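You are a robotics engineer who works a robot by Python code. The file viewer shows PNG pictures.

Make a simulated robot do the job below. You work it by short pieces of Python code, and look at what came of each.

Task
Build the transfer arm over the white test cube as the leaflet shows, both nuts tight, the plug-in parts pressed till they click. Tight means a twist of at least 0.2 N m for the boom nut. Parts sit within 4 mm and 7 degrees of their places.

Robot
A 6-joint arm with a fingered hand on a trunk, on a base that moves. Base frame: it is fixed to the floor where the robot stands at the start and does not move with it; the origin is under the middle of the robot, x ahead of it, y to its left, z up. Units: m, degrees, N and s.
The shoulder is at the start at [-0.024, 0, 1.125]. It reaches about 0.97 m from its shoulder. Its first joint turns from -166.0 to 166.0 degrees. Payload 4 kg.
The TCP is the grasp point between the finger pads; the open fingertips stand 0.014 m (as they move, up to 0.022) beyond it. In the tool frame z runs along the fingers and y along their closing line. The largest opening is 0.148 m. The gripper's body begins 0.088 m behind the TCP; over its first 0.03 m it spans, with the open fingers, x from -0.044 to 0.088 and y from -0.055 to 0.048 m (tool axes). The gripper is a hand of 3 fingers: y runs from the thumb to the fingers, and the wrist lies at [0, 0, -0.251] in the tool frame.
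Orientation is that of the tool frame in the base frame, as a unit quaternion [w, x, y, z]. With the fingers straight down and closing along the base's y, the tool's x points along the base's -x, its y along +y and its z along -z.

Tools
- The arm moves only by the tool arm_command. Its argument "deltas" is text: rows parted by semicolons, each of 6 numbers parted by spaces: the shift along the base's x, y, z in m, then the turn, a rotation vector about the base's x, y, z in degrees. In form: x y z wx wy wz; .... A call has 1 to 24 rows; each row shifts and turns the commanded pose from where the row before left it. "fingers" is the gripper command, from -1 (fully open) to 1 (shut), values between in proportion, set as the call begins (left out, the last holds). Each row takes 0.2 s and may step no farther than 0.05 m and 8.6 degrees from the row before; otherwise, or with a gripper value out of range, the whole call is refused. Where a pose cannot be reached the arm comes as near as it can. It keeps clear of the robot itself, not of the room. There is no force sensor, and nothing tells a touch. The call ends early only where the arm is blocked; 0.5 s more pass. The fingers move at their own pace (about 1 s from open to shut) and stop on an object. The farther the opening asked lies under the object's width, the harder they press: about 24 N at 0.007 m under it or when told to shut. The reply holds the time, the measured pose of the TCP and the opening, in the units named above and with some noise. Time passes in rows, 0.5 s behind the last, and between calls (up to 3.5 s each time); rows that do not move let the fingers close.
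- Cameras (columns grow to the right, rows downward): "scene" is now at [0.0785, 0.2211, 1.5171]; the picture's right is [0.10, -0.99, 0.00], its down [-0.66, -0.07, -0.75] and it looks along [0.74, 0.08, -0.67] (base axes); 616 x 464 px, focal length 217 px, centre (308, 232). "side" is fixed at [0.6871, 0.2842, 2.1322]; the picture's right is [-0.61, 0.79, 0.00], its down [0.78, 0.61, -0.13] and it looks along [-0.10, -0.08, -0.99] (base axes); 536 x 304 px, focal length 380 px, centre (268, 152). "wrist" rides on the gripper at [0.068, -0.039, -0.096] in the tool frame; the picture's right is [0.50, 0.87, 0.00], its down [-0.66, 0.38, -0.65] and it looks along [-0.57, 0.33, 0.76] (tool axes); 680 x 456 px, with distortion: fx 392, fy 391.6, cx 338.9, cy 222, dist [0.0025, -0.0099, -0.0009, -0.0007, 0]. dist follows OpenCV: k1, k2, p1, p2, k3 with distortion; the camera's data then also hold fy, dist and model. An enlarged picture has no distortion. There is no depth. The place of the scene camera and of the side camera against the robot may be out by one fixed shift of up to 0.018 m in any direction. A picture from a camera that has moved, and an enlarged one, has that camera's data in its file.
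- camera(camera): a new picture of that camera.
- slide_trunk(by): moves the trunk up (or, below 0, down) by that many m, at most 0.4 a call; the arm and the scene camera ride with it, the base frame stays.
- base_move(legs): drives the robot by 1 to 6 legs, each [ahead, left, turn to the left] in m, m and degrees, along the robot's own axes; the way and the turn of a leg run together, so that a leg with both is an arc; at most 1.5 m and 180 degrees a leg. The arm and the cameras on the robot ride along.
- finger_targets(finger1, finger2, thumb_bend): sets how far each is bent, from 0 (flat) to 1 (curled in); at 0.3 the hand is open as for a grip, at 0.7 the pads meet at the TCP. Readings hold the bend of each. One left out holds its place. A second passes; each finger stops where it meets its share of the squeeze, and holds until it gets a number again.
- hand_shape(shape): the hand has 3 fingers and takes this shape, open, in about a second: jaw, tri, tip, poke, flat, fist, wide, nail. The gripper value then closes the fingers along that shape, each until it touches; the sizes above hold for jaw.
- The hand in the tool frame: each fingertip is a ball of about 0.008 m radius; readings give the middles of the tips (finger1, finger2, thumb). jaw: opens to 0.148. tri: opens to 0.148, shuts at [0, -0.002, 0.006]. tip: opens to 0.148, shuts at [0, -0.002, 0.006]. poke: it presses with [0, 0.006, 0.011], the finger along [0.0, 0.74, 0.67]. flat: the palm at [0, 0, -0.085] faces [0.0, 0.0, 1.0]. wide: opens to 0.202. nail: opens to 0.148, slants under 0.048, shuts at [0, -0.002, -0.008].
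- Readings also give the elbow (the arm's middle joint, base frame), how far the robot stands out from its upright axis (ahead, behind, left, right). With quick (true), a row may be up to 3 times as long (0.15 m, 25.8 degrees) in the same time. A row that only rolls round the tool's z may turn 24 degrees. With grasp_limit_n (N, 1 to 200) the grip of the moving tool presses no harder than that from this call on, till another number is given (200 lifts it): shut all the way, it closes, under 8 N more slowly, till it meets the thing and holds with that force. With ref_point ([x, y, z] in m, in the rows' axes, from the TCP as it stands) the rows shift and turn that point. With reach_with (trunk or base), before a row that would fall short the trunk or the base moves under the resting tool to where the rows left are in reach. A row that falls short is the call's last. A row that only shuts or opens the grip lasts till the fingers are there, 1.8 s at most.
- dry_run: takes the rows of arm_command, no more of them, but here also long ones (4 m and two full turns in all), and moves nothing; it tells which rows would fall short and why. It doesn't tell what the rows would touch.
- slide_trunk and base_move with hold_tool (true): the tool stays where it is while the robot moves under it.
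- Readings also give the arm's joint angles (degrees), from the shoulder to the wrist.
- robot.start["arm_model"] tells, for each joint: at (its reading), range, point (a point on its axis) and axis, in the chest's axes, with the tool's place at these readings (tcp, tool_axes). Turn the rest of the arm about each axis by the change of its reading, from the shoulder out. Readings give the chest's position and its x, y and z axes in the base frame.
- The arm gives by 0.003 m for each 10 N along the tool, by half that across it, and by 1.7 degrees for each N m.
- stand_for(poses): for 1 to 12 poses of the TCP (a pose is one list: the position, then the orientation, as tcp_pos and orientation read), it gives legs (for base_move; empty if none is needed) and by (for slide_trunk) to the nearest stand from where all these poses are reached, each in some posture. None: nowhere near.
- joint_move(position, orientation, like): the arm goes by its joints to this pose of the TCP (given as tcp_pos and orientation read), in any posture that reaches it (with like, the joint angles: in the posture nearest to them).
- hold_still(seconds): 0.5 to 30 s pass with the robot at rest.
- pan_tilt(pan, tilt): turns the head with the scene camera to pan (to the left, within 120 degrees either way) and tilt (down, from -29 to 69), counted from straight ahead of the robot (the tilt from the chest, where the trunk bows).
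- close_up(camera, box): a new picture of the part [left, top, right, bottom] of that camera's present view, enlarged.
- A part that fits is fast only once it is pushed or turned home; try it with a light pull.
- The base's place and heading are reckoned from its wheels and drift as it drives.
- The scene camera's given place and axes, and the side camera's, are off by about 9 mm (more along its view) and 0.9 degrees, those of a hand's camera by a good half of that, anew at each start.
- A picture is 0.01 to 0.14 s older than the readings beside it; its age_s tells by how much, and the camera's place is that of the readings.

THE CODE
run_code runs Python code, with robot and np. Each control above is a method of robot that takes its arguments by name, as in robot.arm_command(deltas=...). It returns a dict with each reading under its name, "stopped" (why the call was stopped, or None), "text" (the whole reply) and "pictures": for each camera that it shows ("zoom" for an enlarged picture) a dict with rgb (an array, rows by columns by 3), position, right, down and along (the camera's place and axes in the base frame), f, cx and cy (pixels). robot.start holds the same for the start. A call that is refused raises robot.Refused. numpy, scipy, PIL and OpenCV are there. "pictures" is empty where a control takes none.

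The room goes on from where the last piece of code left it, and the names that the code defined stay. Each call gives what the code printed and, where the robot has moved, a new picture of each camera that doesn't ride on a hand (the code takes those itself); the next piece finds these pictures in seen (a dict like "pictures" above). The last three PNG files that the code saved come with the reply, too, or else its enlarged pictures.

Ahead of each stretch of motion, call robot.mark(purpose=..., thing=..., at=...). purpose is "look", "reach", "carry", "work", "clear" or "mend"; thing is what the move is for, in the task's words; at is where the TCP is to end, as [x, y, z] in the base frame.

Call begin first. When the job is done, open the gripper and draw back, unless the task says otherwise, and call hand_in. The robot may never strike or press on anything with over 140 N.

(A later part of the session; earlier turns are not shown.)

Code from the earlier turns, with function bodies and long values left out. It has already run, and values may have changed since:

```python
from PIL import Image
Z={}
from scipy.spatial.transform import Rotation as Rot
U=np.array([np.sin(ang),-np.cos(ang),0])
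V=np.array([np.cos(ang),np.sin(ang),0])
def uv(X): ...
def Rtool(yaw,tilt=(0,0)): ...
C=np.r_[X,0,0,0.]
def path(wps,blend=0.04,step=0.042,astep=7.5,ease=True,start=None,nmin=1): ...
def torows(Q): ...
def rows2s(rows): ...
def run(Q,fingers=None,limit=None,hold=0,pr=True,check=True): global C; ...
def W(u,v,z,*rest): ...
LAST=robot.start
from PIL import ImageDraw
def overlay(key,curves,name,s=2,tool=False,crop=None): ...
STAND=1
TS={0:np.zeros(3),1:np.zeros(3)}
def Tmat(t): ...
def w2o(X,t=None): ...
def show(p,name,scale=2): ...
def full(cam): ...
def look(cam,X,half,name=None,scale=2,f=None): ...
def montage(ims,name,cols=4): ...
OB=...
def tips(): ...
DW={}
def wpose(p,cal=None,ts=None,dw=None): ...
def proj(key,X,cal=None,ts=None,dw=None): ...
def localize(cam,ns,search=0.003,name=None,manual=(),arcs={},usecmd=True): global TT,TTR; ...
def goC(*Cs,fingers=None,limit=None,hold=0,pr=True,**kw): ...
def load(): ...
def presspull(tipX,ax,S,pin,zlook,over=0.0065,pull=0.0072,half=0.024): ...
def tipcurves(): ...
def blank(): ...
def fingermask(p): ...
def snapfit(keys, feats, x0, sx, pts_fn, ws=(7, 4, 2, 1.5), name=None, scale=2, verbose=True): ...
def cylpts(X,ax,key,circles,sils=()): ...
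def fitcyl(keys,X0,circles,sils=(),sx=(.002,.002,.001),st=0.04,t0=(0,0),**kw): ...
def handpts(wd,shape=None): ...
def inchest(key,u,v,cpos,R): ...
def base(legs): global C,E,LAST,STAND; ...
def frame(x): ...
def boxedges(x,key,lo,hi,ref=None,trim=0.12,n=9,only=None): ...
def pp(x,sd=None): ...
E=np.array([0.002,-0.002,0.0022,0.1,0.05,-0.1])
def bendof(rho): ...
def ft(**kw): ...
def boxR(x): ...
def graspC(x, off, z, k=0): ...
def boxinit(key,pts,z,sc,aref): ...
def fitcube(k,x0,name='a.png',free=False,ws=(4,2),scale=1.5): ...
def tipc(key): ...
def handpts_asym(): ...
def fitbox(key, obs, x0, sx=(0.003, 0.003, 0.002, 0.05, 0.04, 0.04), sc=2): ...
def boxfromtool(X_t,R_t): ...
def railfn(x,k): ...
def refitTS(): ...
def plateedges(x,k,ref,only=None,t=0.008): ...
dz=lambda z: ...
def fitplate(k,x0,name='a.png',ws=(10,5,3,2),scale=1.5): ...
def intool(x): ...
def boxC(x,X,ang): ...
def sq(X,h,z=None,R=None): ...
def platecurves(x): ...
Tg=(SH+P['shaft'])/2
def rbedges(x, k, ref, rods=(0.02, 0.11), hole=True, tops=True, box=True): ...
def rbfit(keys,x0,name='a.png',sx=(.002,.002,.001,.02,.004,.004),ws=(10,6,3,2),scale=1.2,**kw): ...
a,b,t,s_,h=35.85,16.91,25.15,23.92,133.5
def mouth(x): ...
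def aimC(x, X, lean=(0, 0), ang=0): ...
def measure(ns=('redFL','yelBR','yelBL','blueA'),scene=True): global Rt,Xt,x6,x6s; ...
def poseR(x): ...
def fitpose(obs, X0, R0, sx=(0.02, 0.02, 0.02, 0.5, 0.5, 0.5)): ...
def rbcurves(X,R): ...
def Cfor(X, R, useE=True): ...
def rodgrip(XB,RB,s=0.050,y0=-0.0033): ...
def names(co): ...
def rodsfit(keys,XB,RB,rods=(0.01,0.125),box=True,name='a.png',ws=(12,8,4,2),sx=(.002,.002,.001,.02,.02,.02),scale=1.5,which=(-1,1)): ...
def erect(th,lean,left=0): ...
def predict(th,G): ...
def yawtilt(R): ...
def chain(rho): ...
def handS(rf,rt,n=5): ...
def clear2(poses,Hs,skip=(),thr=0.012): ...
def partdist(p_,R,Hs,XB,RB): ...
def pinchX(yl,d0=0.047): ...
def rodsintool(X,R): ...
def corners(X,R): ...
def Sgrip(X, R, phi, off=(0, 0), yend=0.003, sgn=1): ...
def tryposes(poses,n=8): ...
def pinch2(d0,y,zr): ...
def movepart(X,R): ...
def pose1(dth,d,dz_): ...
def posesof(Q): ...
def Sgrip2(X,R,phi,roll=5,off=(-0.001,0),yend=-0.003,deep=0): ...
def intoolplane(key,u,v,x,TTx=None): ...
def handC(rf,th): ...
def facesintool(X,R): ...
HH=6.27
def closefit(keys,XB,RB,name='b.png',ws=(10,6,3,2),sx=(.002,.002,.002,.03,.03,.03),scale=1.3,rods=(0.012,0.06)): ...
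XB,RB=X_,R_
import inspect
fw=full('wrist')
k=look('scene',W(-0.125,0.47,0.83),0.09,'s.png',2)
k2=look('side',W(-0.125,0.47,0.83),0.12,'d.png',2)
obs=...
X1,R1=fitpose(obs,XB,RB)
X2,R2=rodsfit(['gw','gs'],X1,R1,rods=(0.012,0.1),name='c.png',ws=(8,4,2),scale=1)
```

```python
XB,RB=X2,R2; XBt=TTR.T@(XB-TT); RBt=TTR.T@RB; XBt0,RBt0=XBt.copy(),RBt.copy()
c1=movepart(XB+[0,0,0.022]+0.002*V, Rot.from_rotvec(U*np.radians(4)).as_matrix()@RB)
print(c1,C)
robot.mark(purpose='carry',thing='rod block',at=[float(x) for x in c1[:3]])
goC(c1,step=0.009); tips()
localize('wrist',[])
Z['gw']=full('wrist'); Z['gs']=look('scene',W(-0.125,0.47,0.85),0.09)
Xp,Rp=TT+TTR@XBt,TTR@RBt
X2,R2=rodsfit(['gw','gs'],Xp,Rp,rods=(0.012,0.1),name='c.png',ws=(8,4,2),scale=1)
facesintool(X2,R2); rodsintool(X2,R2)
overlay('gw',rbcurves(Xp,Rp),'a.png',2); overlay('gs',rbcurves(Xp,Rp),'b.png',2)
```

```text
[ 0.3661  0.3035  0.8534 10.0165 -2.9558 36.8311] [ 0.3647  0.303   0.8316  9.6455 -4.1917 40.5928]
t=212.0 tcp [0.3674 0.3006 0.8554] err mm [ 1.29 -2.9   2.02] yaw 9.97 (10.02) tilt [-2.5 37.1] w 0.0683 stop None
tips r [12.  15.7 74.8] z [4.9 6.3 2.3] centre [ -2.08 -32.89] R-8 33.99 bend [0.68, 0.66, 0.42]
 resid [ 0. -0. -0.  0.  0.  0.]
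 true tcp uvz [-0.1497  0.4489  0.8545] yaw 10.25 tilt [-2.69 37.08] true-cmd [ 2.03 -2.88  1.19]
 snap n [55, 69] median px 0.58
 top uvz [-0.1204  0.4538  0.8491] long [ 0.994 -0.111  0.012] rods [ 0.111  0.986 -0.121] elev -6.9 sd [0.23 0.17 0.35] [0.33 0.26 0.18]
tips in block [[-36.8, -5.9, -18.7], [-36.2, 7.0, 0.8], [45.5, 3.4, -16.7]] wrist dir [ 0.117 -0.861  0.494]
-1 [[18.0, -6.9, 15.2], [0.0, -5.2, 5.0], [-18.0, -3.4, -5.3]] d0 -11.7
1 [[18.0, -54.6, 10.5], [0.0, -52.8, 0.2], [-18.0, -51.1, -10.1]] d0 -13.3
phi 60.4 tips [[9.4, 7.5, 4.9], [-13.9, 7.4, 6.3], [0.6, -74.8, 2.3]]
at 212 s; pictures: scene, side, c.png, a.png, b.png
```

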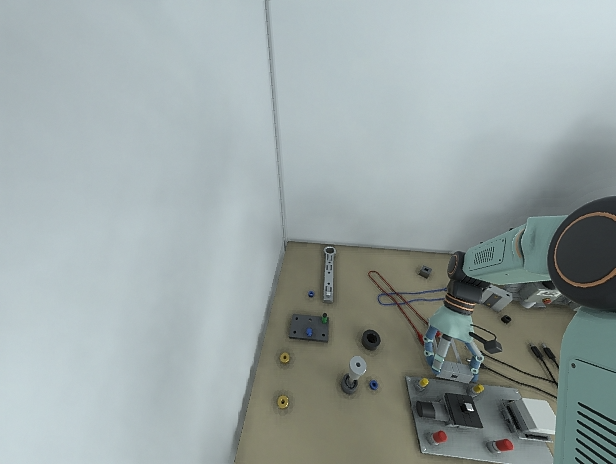

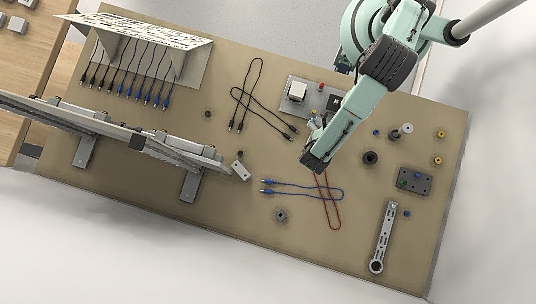

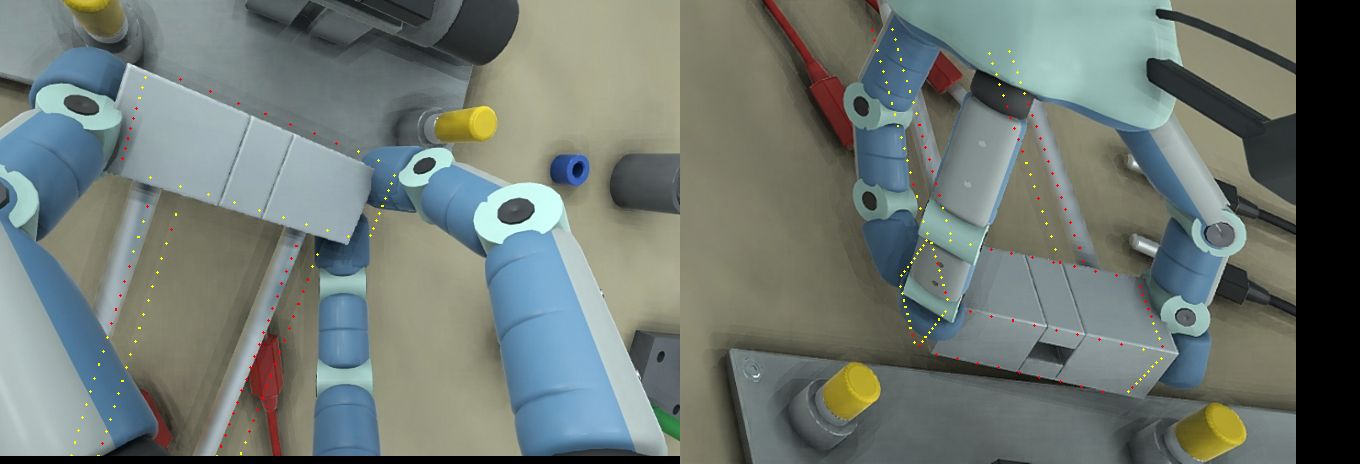

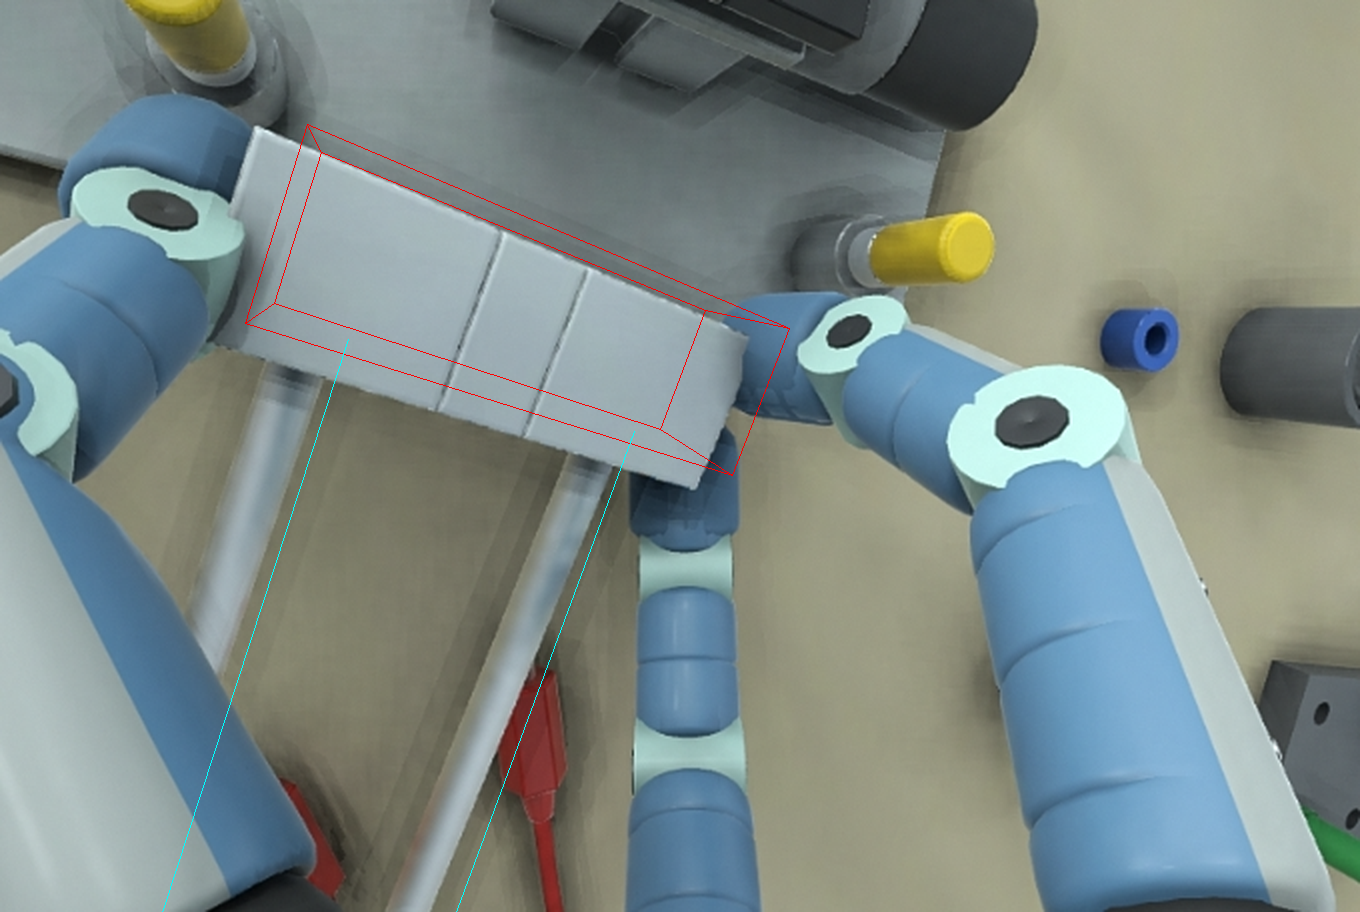

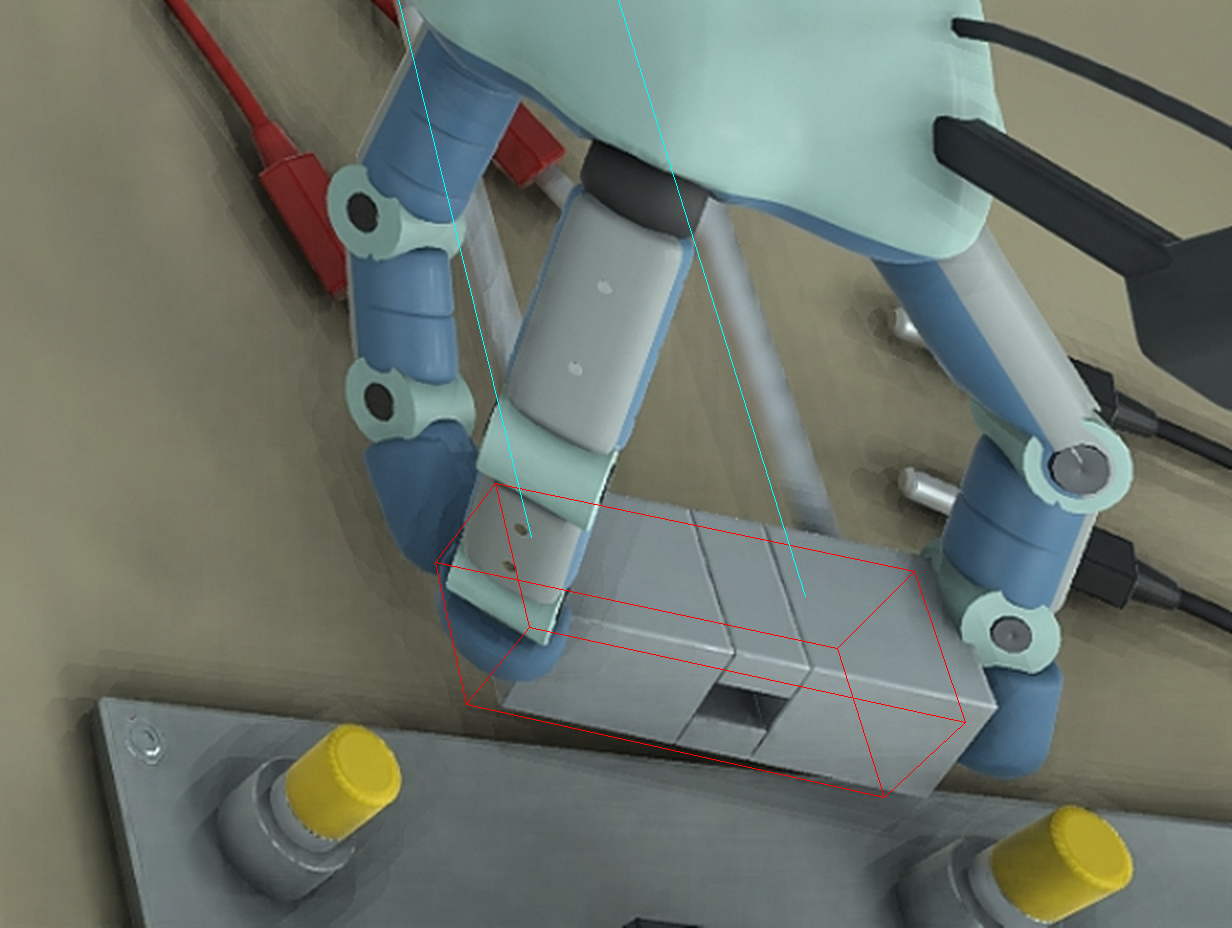

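```python
obs=[('gs',995,706,2,(a,-b,-t)),('gs',500,707,2,(-a,b,-t)),('gs',810,668,2,(HH,-b,-t)),('gs',734,653,2,(-HH,-b,-t)),('gs',765,526,2,(HH,-b,0)),('gs',692,511,2,(-HH,-b,0)),('gs',750,757,2,(HH,b,-t)),('gs',677,742,2,(-HH,b,-t)),
('gw',258,128,2,(a,-b,-t)),('gw',503,232,2,(HH,-b,-t)),('gw',590,269,2,(-HH,-b,-t)),('gw',438,410,2,(HH,-b,0)),('gw',526,436,2,(-HH,-b,0)),('gw',695,488,2,(-a,-b,0))]
X1,R1=fitpose(obs,Xp,Rp); print(uv(X1),uv(R1[:,0]),uv(R1[:,2]))
X2,R2=rodsfit(['gw','gs'],X1,R1,rods=(0.012,0.1),name='c.png',ws=(6,4,2),scale=1)
facesintool(X1,R1); facesintool(X2,R2); rodsintool(X2,R2)
XB,RB=X2,R2; XBt=TTR.T@(XB-TT); RBt=TTR.T@RB
print('change in hand',np.round((XBt-XBt0)*1e3,1),np.round(np.degrees(Rot.from_matrix(RBt0.T@RBt).as_rotvec()),1))
print(LAST['text'])
print(OB.keys())
```

```text
resid [ 0.7 -1.   0.2 -1.2  0.  -0.9 -0.5 -1.1 -0.3 -1.1 -1.  -0.8 -0.5 -0.1 -1.1 -0.2  0.3 -0.2  0.5  0.4 -0.6  0.2  0.5 -1.1 -1.1 -1.1  0.2 -1. ]
[-0.1145  0.4546  0.8476] [ 0.9884 -0.1264  0.0846] [ 0.1372  0.9811 -0.1367]
 snap n [75, 80] median px 0.30
 top uvz [-0.1147  0.4542  0.8478] long [ 0.99  -0.122  0.071] rods [ 0.131  0.98  -0.148] elev -8.5 sd [0.13 0.1  0.19] [0.25 0.2  0.12]
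tips in block [[-41.4, -9.9, -21.5], [-42.2, 2.7, -1.9], [39.9, 5.1, -17.3]] wrist dir [ 0.165 -0.86   0.483]
tips in block [[-41.6, -8.9, -20.9], [-42.1, 3.4, -1.1], [39.9, 5.0, -17.0]] wrist dir [ 0.157 -0.867  0.473]
-1 [[18.0, -12.2, 16.6], [0.0, -10.9, 7.0], [-18.0, -9.6, -2.7]] d0 -14.7
1 [[18.0, -59.4, 8.7], [0.0, -58.1, -0.9], [-18.0, -56.8, -10.6]] d0 -13.9
phi 61.8 tips [[9.4, 7.5, 4.9], [-13.9, 7.4, 6.3], [0.6, -74.8, 2.3]]
change in hand [-1.2 -5.3 -1.9] [-4.2  0.5 -2.1]
clock: 212.0
tcp_pos: [0.3683, 0.3012, 0.8538]
orientation: [-0.319, -0.082, 0.944, 0.006]
width: 0.0683
shape: fingers
bend: [0.68, 0.66, 0.42]
fingertips: [[0.0094, 0.0075, 0.0049], [-0.0139, 0.0074, 0.0063], [0.0006, -0.0748, 0.0023]]
joint angles: [15.0, 34.6, 0.0, 101.4, 3.0, 71.9, -97.3]
elbow: [0.291, 0.3035, 1.3161]
joints allow a turn about the tool's z of: [270.0, -70.0]
trunk travel left (down, up): [-0.225, 0.092]
robot x, y, heading: [0.0358, 0.2746, 20.4]
stands out: [0.527, 0.302, 0.33, 0.26]
chest position: [-0.0211, 0.2529, 1.0784]
chest axes: [[0.9246, 0.3416, -0.1686], [-0.3465, 0.938, 0.0], [0.1582, 0.0584, 0.9857]]
head pan, tilt: [6.0, 41.8]
dict_keys(['stem', 'bush', 'green', 'bplug', 'shaft', 'gear', 'motor', 'tray', 'slide', 'nut1', 'nut2', 'blueA', 'blueB', 'blk1', 'blk2', 'cw', 'boom', 'redFL', 'yelBL', 'redFR', 'yelBR', 'cubeT', 'plateA', 'lying', 'redplugs', 'baseplate'])
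at 212 s; pictures: c.png
```

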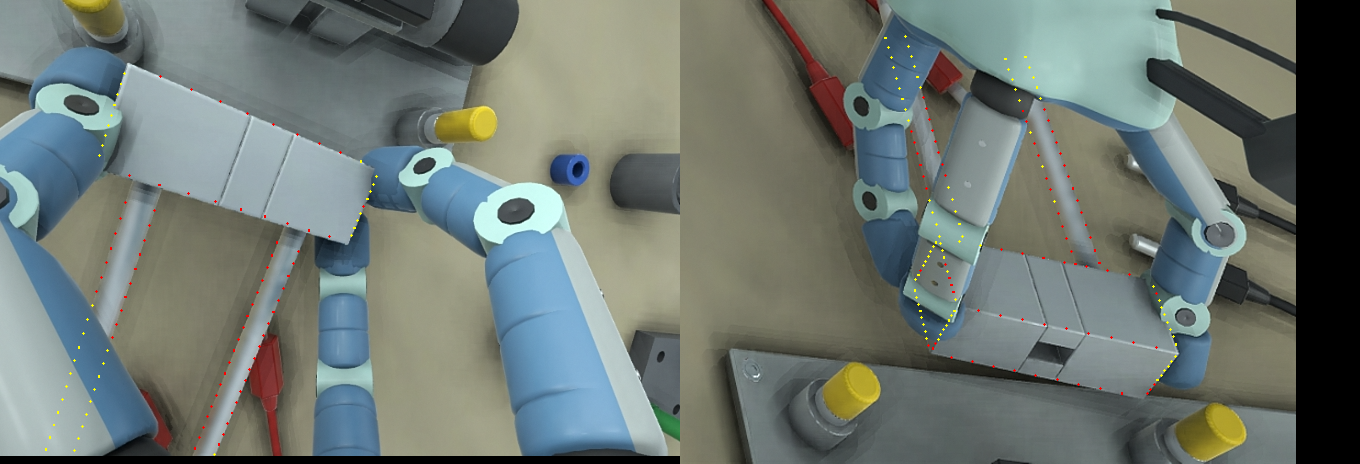

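```python
OB.pop('lying',None)
print(OB['shaft'],OB['plateA'][:2],OB['cubeT'])
RF=np.c_[-U,-V,[0,0,1.]]; print(np.linalg.det(RF),uv(Tg))
Xf=np.r_[Tg[:2],0.8914+t*1e-3+0.014]
cF=movepart(Xf,RF)
if cF[3]>C[3]: cF[3]-=360
print(cF)
def blockS():
    S=[[x,y,z,0.001] for x in (-.0358,0,.0358) for y in (-.0169,.0169) for z in (0,-.0252)]+[[s*0.02392,0,z,0.004] for s in (-1,1) for z in np.linspace(0.01,0.1335,6)]
    S=np.array(S); return np.c_[XBt+S[:,:3]@RBt.T,S[:,3]]
def mix(f,X): 
    c=C+(cF-C)*f; R=Tmat(TS[STAND])@Rtool(c[3],c[4:]); c[:3]=w2o(X-R@XBt)-E[:3]; return c
wp=[mix(0.08,W(-0.118,0.452,0.895)),mix(0.3,W(-0.122,0.435,0.94)),mix(0.6,W(-0.128,0.40,0.965)),mix(0.88,W(-0.132,0.368,0.962)),cF]
Q=path(wp,step=0.025,astep=7.3); print(len(Q))
ps=posesof(Q)
print(clear2(ps[1:],handS(0.014,0.075),thr=0.03)); print(clear2(ps[1:],blockS(),thr=0.03))
print(np.round([[*uv(p_+R@XBt),np.degrees(np.arcsin((R@RBt)[2,2]))] for p_,R in ps[::2]],3))
print(robot.dry_run(deltas=rows2s(torows(Q[::2])))['text'])
blank()
```

```text
[(array([0.2922, 0.2524]), 0.009, np.float64(0.8911950483107545))] [(array([0.2712, 0.2616]), 0.012, 0.868), (array([0.2861, 0.2673]), 0.012, 0.868)] [(array([0.3163, 0.1348]), 0.006, 0.898), (array([0.3252, 0.1382]), 0.006, 0.898), (array([0.3341, 0.1416]), 0.006, 0.898), (array([0.343 , 0.1449]), 0.006, 0.898), (array([0.3519, 0.1483]), 0.006, 0.898), (array([0.3197, 0.1259]), 0.006, 0.898), (array([0.3286, 0.1293]), 0.006, 0.898), (array([0.3375, 0.1327]), 0.006, 0.898), (array([0.3464, 0.1361]), 0.006, 0.898), (array([0.3552, 0.1394]), 0.006, 0.898), (array([0.3231, 0.1171]), 0.006, 0.898), (array([0.332 , 0.1204]), 0.006, 0.898), (array([0.3408, 0.1238]), 0.006, 0.898), (array([0.3497, 0.1272]), 0.006, 0.898), (array([0.3586, 0.1306]), 0.006, 0.898), (array([0.3265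, 0.1082]), 0.006, 0.898), (array([0.3353, 0.1116]), 0.006, 0.898), (array([0.3442, 0.1149]), 0.006, 0.898), (array([0.3531, 0.1183]), 0.006, 0.898), (array([0.362 , 0.1217]), 0.006, 0.898), (array([0.3298, 0.0993]), 0.006, 0.898), (array([0.3387, 0.1027]), 0.006, 0.898), (array([0.3476, 0.106 ]), 0.006, 0.898), (array([0.3565, 0.1094]), 0.006, 0.898), (array([0.3654, 0.1128]), 0.006, 0.898)]
1.0 [-0.1323  0.3625  0.8609]
[   0.3102    0.2281    0.9186 -153.6205  -31.2194   53.5064]
26
{'shaft': 28.6, 'yelBL': 25.6, 'yelBR': 4.7, 'plateA': 28.2}
{'shaft': 15.1, 'yelBR': 9.2, 'redplugs': 16.2, 'baseplate': 23.7, 'table': 23.0}
[[ -0.115   0.454   0.848  -8.493]
 [ -0.115   0.454   0.856  -8.974]
 [ -0.116   0.453   0.867  -9.551]
 [ -0.117   0.452   0.882 -10.07 ]
 [ -0.117   0.45    0.892 -10.281]
 [ -0.118   0.448   0.901 -10.184]
 [ -0.118   0.446   0.908  -9.774]
 [ -0.118   0.443   0.914  -9.054]
 [ -0.119   0.441   0.92   -8.049]
 [ -0.119   0.439   0.926  -6.736]
 [ -0.12    0.436   0.931  -5.143]
 [ -0.12    0.433   0.935  -3.313]
 [ -0.121   0.43    0.94   -1.207]
 [ -0.121   0.427   0.943   1.134]
 [ -0.122   0.424   0.947   3.651]
 [ -0.123   0.421   0.95    6.405]
 [ -0.123   0.417   0.953   9.344]
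 [ -0.124   0.414   0.956  12.403]
 [ -0.125   0.411   0.958  15.661]
 [ -0.125   0.407   0.96   19.059]
 [ -0.126   0.404   0.962  22.532]
 [ -0.127   0.401   0.963  26.172]
 [ -0.128   0.398   0.964  29.918]
 [ -0.129   0.395   0.965  33.701]
 [ -0.13    0.392   0.966  37.628]
 [ -0.13    0.389   0.966  41.634]
 [ -0.131   0.386   0.966  45.651]
 [ -0.132   0.382   0.966  49.793]
 [ -0.132   0.379   0.966  53.995]
 [ -0.133   0.376   0.965  58.187]
 [ -0.133   0.374   0.963  62.491]
 [ -0.133   0.371   0.96   66.839]
 [ -0.133   0.369   0.957  71.163]
 [ -0.133   0.367   0.953  75.588]
 [ -0.133   0.365   0.947  80.047]
 [ -0.133   0.364   0.941  83.915]
 [ -0.133   0.363   0.935  87.297]
 [ -0.132   0.363   0.932  89.107]]
every row is in reach
fingertips at the last pose, as now bent (base frame): [[0.317, 0.22, 0.911], [0.307, 0.214, 0.932], [0.275, 0.291, 0.92]]
at 212 s; pictures: scene, side, n.png
```

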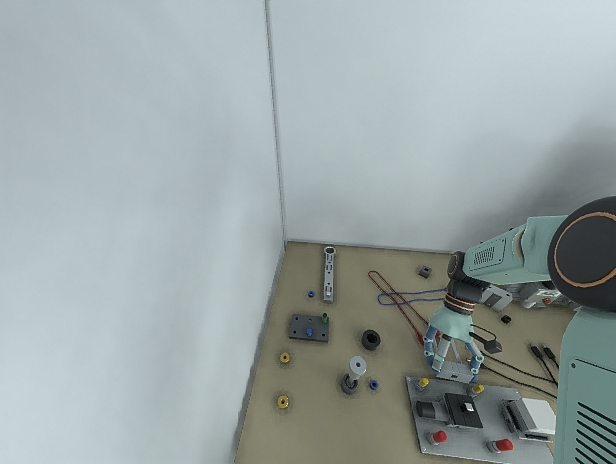

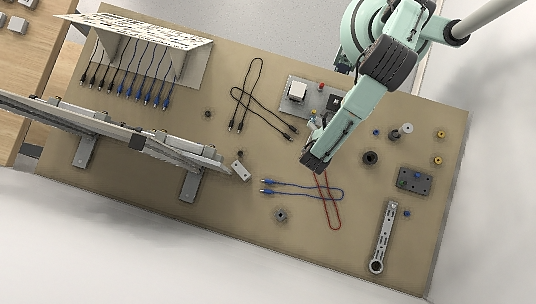

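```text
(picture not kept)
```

```python
Q=path(wp,step=0.025,astep=7.75); rows=np.array(torows(Q)); print(len(rows),np.linalg.norm(rows[:,3:],axis=1).max())
assert np.linalg.norm(rows[:,3:],axis=1).max()<8.55
robot.mark(purpose='carry',thing='rod block',at=[float(x) for x in cF[:3]])
run(Q); tips(); print(LAST['joint angles'])
localize('wrist',[])
Z['gw']=full('wrist'); Z['gs']=look('scene',W(-0.132,0.3625,0.94),0.1)
Xp,Rp=TT+TTR@XBt,TTR@RBt
overlay('gw',rbcurves(Xp,Rp),'a.png',2); overlay('gs',rbcurves(Xp,Rp),'b.png',2)
```

```text
23 8.074398046394066
t=217.2 tcp [0.3137 0.2246 0.9189] err mm [ 3.47 -3.48  0.29] yaw -153.50 (-153.62) tilt [-31.53  53.39] w 0.0682 stop None
tips r [12.  14.1 75.4] z [4.9 5.7 2. ] centre [  1.38 -33.58] R-8 33.86 bend [0.68, 0.67, 0.42]
[11.8, 35.3, 0.0, 103.8, -18.2, 90.8, 81.2]
 resid [-0.  0.  0.  0.  0.  0.]
 true tcp uvz [-0.098   0.3713  0.919 ] yaw -153.21 tilt [-31.8   53.23] true-cmd [ 3.37 -3.1   0.39]
at 217 s; pictures: scene, side, a.png, b.png
```

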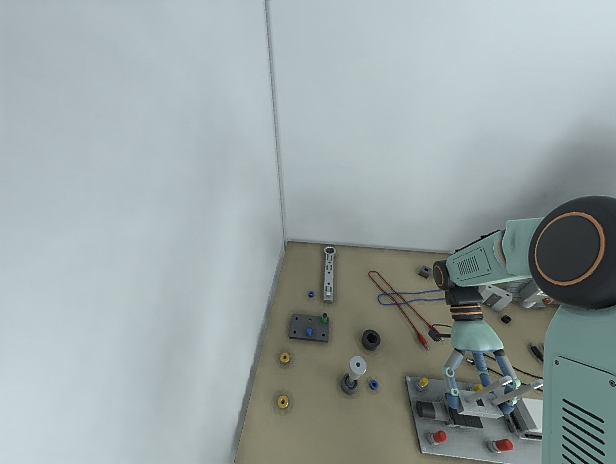

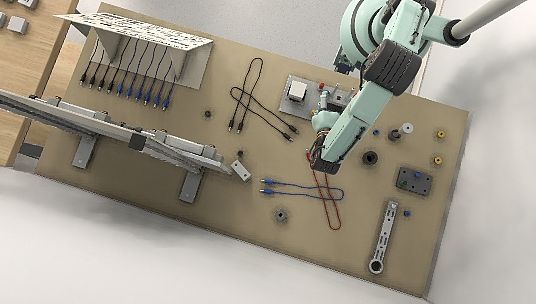

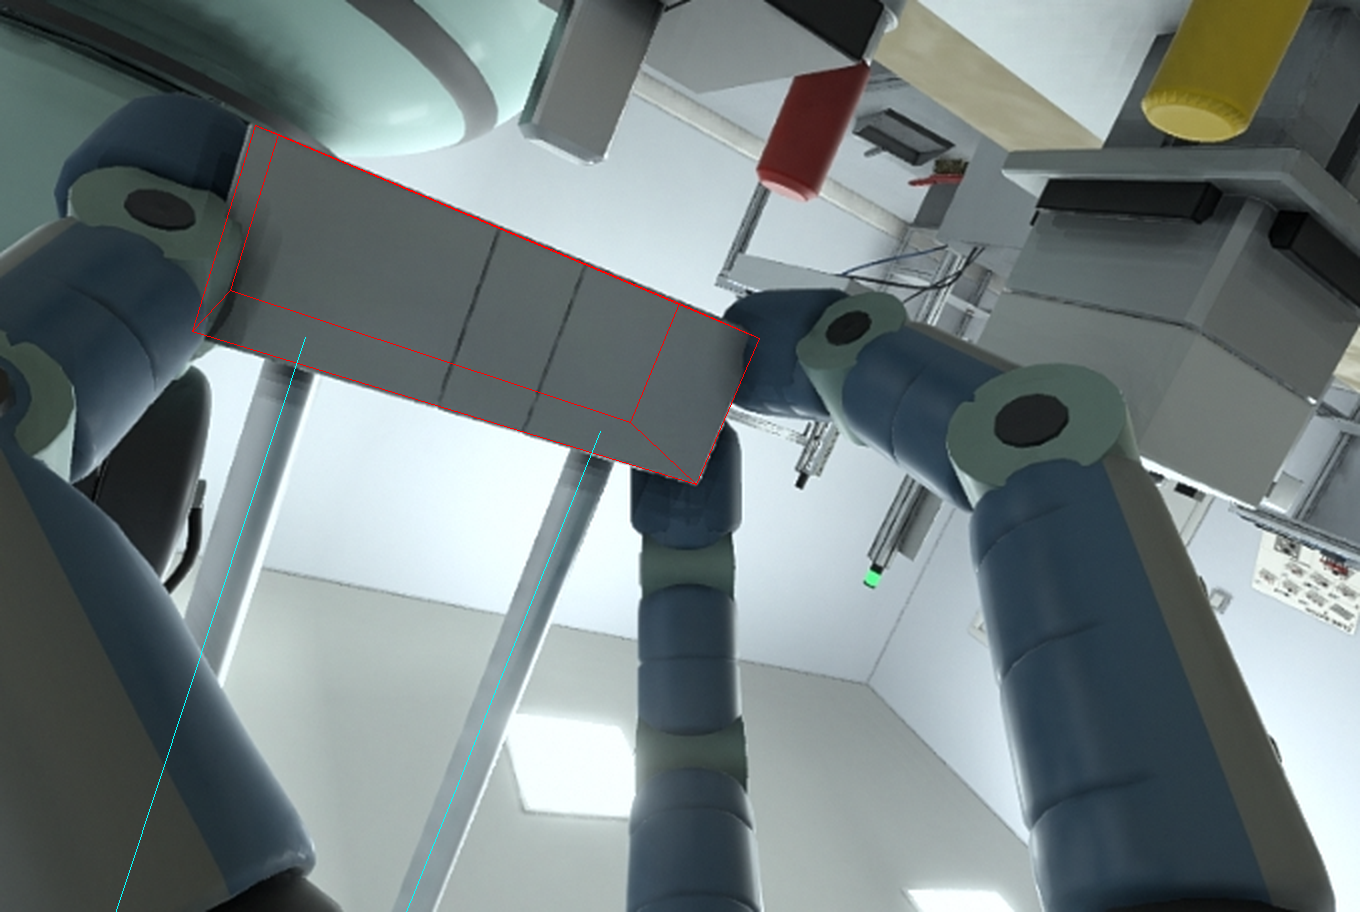

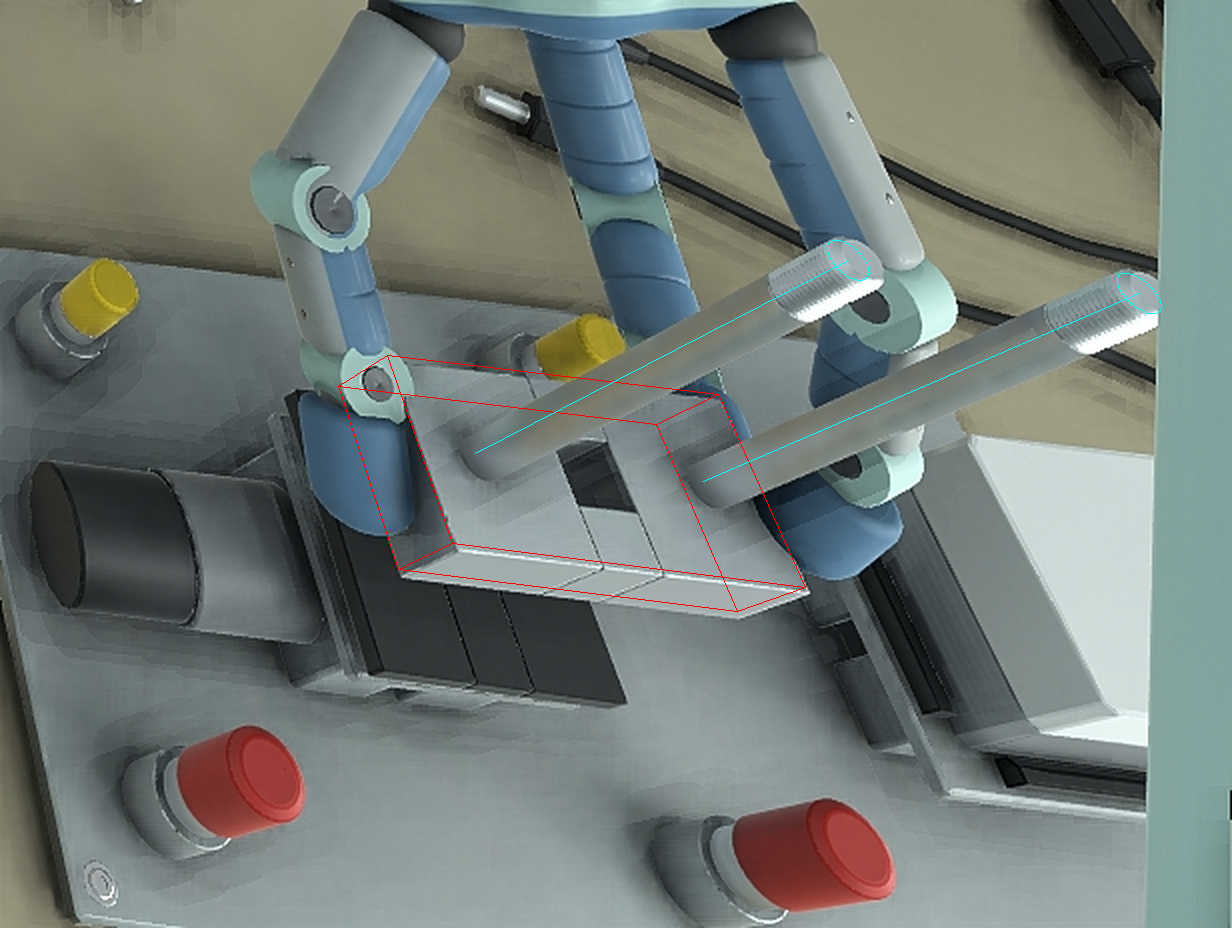

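```python
localize('scene',['redFL','redFR','yelBL','cFL','blueA'],name='l.png')
Z['gs']=look('scene',W(-0.132,0.3625,0.93),0.075); Z['gs2']=look('scene',W(-0.132,0.3625,1.04),0.05)
Z['gz']=look('wrist',W(-0.132,0.3625,0.9),0.028)
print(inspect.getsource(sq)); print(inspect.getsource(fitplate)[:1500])
def shaftcurves(c=Tg,ang=0):
    Rz=Rot.from_euler('z',ang,degrees=True).as_matrix(); L=[]
    for hw,z in ((0.006,0.868),(0.006,0.8904),(0.005,0.8914)):
        L.append((np.array([[*c[:2],z]])+np.array([Rz@(U*i+V*j)*hw for i,j in ((1,1),(1,-1),(-1,-1),(-1,1),(1,1))]),'lime'))
    for i,j in ((1,1),(1,-1),(-1,-1),(-1,1)): L.append((np.array([np.r_[c[:2],z]+Rz@(U*i+V*j)*0.006 for z in (0.868,0.8904)]),'lime'))
    L.append((np.array([[*c[:2],0.868]])+np.array([Rz@(U*i+V*j)*0.0265 for i,j in ((1,1),(1,-1),(-1,-1),(-1,1),(1,1))]),'lime'))
    return L
overlay('gz',rbcurves(Xp,Rp)+shaftcurves(),'a.png',2); overlay('gs',rbcurves(Xp,Rp)+shaftcurves(),'b.png',2)
```

```text
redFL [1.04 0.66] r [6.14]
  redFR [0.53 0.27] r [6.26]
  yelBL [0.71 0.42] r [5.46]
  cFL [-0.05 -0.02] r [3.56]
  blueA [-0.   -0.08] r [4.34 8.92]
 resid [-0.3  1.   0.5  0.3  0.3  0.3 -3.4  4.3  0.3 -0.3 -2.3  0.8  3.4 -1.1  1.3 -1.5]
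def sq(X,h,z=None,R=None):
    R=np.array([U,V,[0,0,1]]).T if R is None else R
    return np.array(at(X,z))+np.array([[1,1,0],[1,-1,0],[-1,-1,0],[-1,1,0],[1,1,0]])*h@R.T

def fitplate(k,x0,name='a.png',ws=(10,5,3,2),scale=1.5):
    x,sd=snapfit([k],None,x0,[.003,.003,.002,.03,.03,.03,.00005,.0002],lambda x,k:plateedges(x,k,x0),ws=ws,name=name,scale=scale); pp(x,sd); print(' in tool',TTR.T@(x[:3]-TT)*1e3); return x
at 217 s; pictures: l.png, a.png, b.png
```

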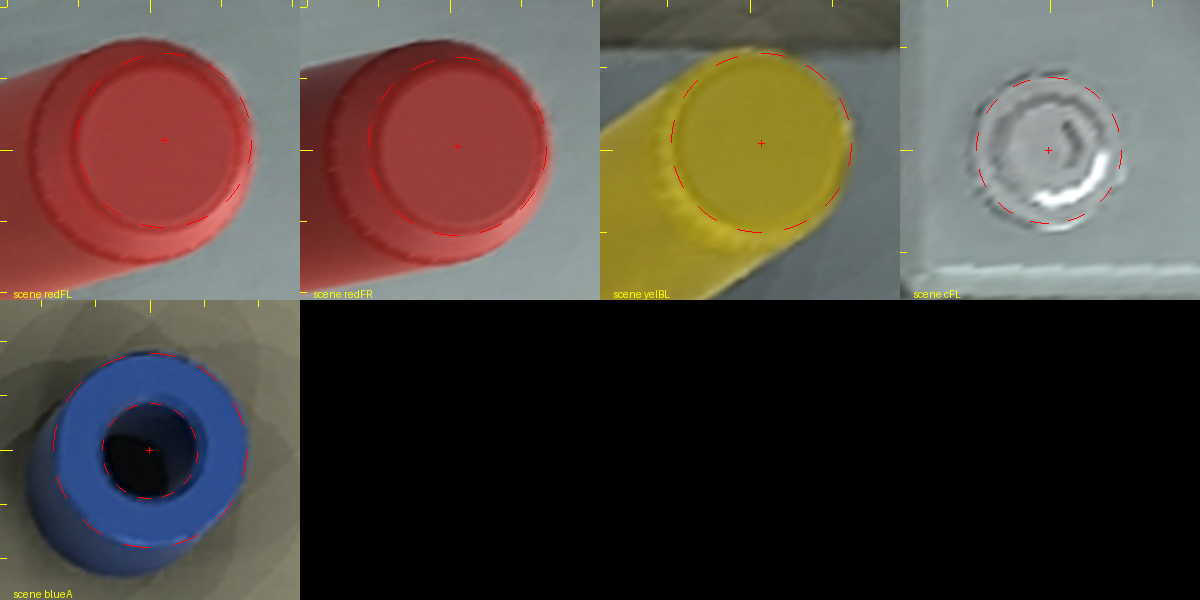

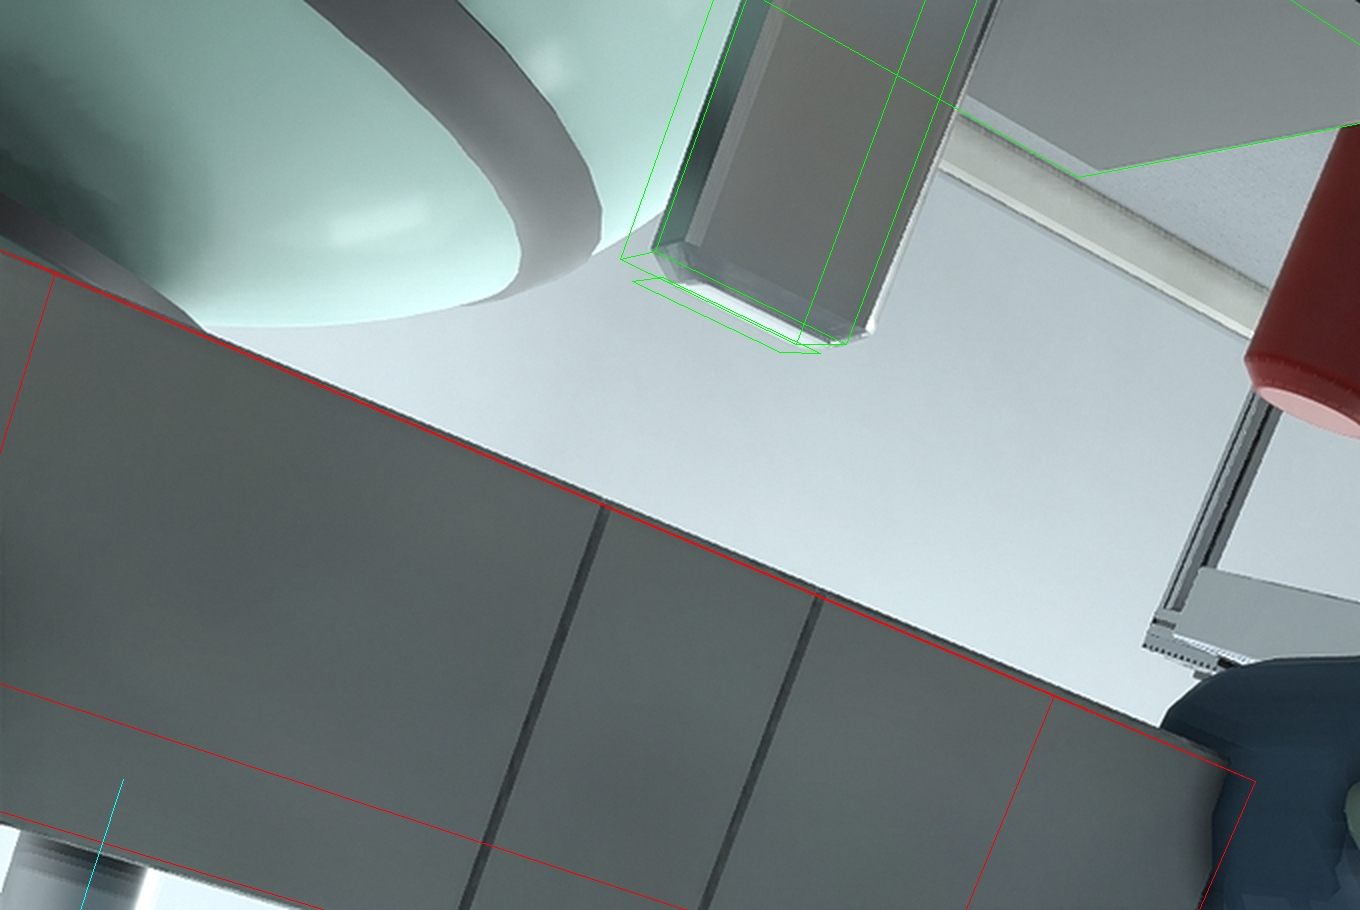

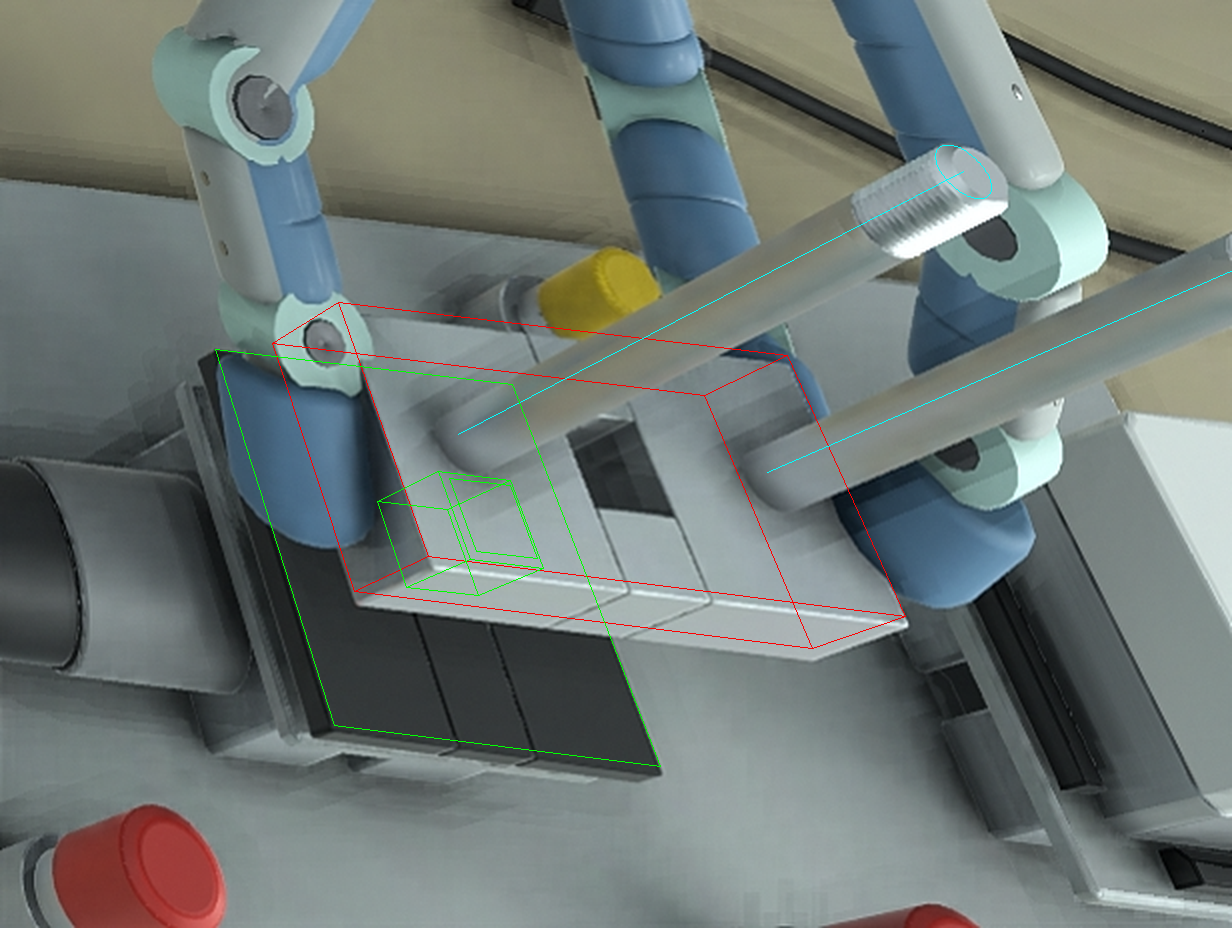

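```python
def seg(X,R,p0,p1,n): return X+np.linspace(p0,p1,n)*1e-3@R.T
def jointfit(XB,RB,name='c.png',ws=(14,8,4,2),shaft=True,zs=(0.872,0.889)):
    st='t%.1f'%LAST['clock']; DW.pop(('scene',st),None)
    Z['gs']=look('scene',XB,0.06); Z['gs2']=look('scene',XB+RB[:,2]*0.11,0.05); Z['gw']=full('wrist'); Z['gz']=look('wrist',np.r_[Tg[:2],(0.889+XB[2]-t*1e-3)/2],0.03)
    BF=np.c_[U,V,[0,0,1.]]
    def pts(x,k):
        R=Rot.from_rotvec(x[3:6]).as_matrix()@RB; X=XB+x[:3]; L=[]; S=np.r_[Tg[:2],0]
        if Z[k]['cam']=='wrist':
            for p0,p1,n in [((-28,-b,0),(28,-b,0),14),((-28,-b,-t),(30,-b,-t),16),((HH,-b,-2),(HH,-b,-23),8),((-HH,-b,-2),(-HH,-b,-23),8)]: L.append(seg(X,R,p0,p1,n))
            if k=='gw':
                for s in (-1,1): L+=cylpts(X+R[:,0]*s*0.02392,R[:,2],k,[],[(0.012,0.05 if s>0 else 0.09,0.004)])
            if shaft and k=='gz':
                w_=6+x[9]*1e3
                L+=[seg(S,BF,(-w_,-w_+0.5,zs[0]*1e3),(-w_,-w_+.5,zs[1]*1e3),12),seg(S,BF,(w_,w_-.5,zs[0]*1e3),(w_,w_-.5,zs[1]*1e3),12)]
            if shaft and k=='gz': L+=[seg(S,BF,(12,-26.5,868),(24,-26.5,868),6),seg(S,BF,(26.5,-24,868),(26.5,10,868),8)]
            return [l-x[6:9] for l in L]
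        if k=='gs':
            for p0,p1,n in [((-33,b,-t),(33,b,-t),16),((-33,b,0),(33,b,0),16),((-15,-b,0),(28,-b,0),8),((a,-4,0),(a,15,0),6),((-a,8,0),(-a,15,0),4),((HH,-15,0),(HH,15,0),10),((-HH,-15,0),(-HH,15,0),10),((a,b,-23),(a,b,-2),4),((-a,b,-23),(-a,b,-2),4)]: L.append(seg(X,R,p0,p1,n))
            for s in (-1,1): L+=cylpts(X+R[:,0]*s*0.02392,R[:,2],k,[],[(0.015,0.06,0.004)])
        else:
            for s in (-1,1): L+=cylpts(X+R[:,0]*s*0.02392,R[:,2],k,[],[(0.07,0.11,0.004)])
        return L
    x,sd=snapfit(['gw','gz','gs','gs2'],None,np.r_[np.zeros(6),x0w,0],[.002]*3+[.02]*3+[.002]*3+[.0003],pts,ws=ws,name=None)
    ims=[]
    for k in ['gw','gz','gs','gs2']:
        im=Image.fromarray(Z[k]['rgb']); d=ImageDraw.Draw(im)
        for q in np.vstack([proj(k,l) for l in pts(x,k)]): d.ellipse([q[0]-1.2,q[1]-1.2,q[0]+.7,q[1]+.7],fill='red')
        ims.append(im)
    montage(ims,name,2)
    X=XB+x[:3]; R=Rot.from_rotvec(x[3:6]).as_matrix()@RB; M=X-R[:,2]*t*1e-3
    print('mouth - shaft top mm',np.round((uv(M)-uv(np.r_[Tg[:2],0.8914]))*1e3,2),'ang %.2f'%np.degrees(np.arctan2(-R[:,0]@V,-R[:,0]@U)),'lean deg',np.round(np.degrees(uv(R[:,2])[:2]),2),'camoff',np.round(uv(x[6:9])*1e3,2),'w',round(x[9]*1e3,2),'sd',np.round(sd[:3]*1e3,2))
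    return X,R,x[6:9]
x0w=-0.0015*U-0.001*V
X3,R3,off=jointfit(Xp-0.001*V-0.001*U,Rp)
```

```text
snap n [83, 57, 100, 31] median px 0.32
mouth - shaft top mm [ 1.52  0.37 11.75] ang -0.11 lean deg [0.27 0.64] camoff [ 2.01 -4.22 -1.09] w 1.5 sd [0.09 0.11 0.16]
at 217 s; pictures: c.png
```

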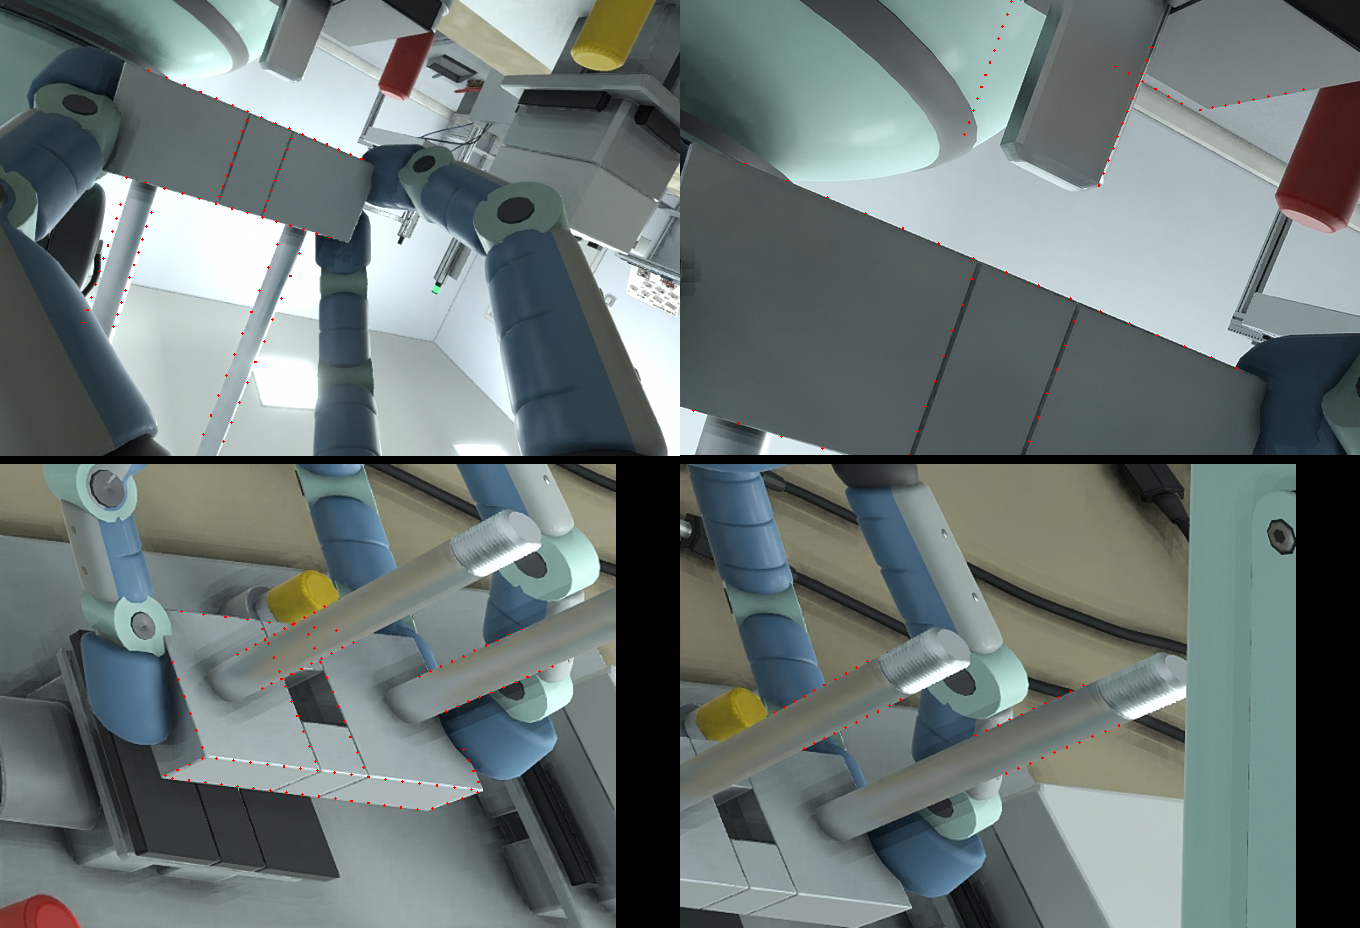

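```python
src=inspect.getsource(jointfit).replace("    BF=np.c_","    Z['gz']['_m']=np.zeros(Z['gz']['rgb'].shape[:2],np.uint8)\n    BF=np.c_").replace("[.0003]","[.00005]")
import linecache
def defsrc(s,nm):
    fn='<gen_%s_%d>'%(nm,len(linecache.cache)); linecache.cache[fn]=(len(s),None,s.splitlines(True),fn); exec(compile(s,fn,'exec'),globals())
defsrc(src,'jointfit')
print(uv(wpose(Z['gz'])[0]))
x0w=-0.0015*U-0.001*V
X3,R3,off=jointfit(Xp-0.001*V-0.0015*U,Rp,ws=(8,5,3,2))
```

```text
[-0.1566  0.4877  0.9038]
 snap n [84, 56, 97, 32] median px 0.28
mouth - shaft top mm [-0.66 -0.44 15.24] ang 0.05 lean deg [0.29 0.59] camoff [-0.2  -5.08  2.42] w -0.38 sd [0.06 0.06 0.17]
at 217 s; pictures: c.png
```

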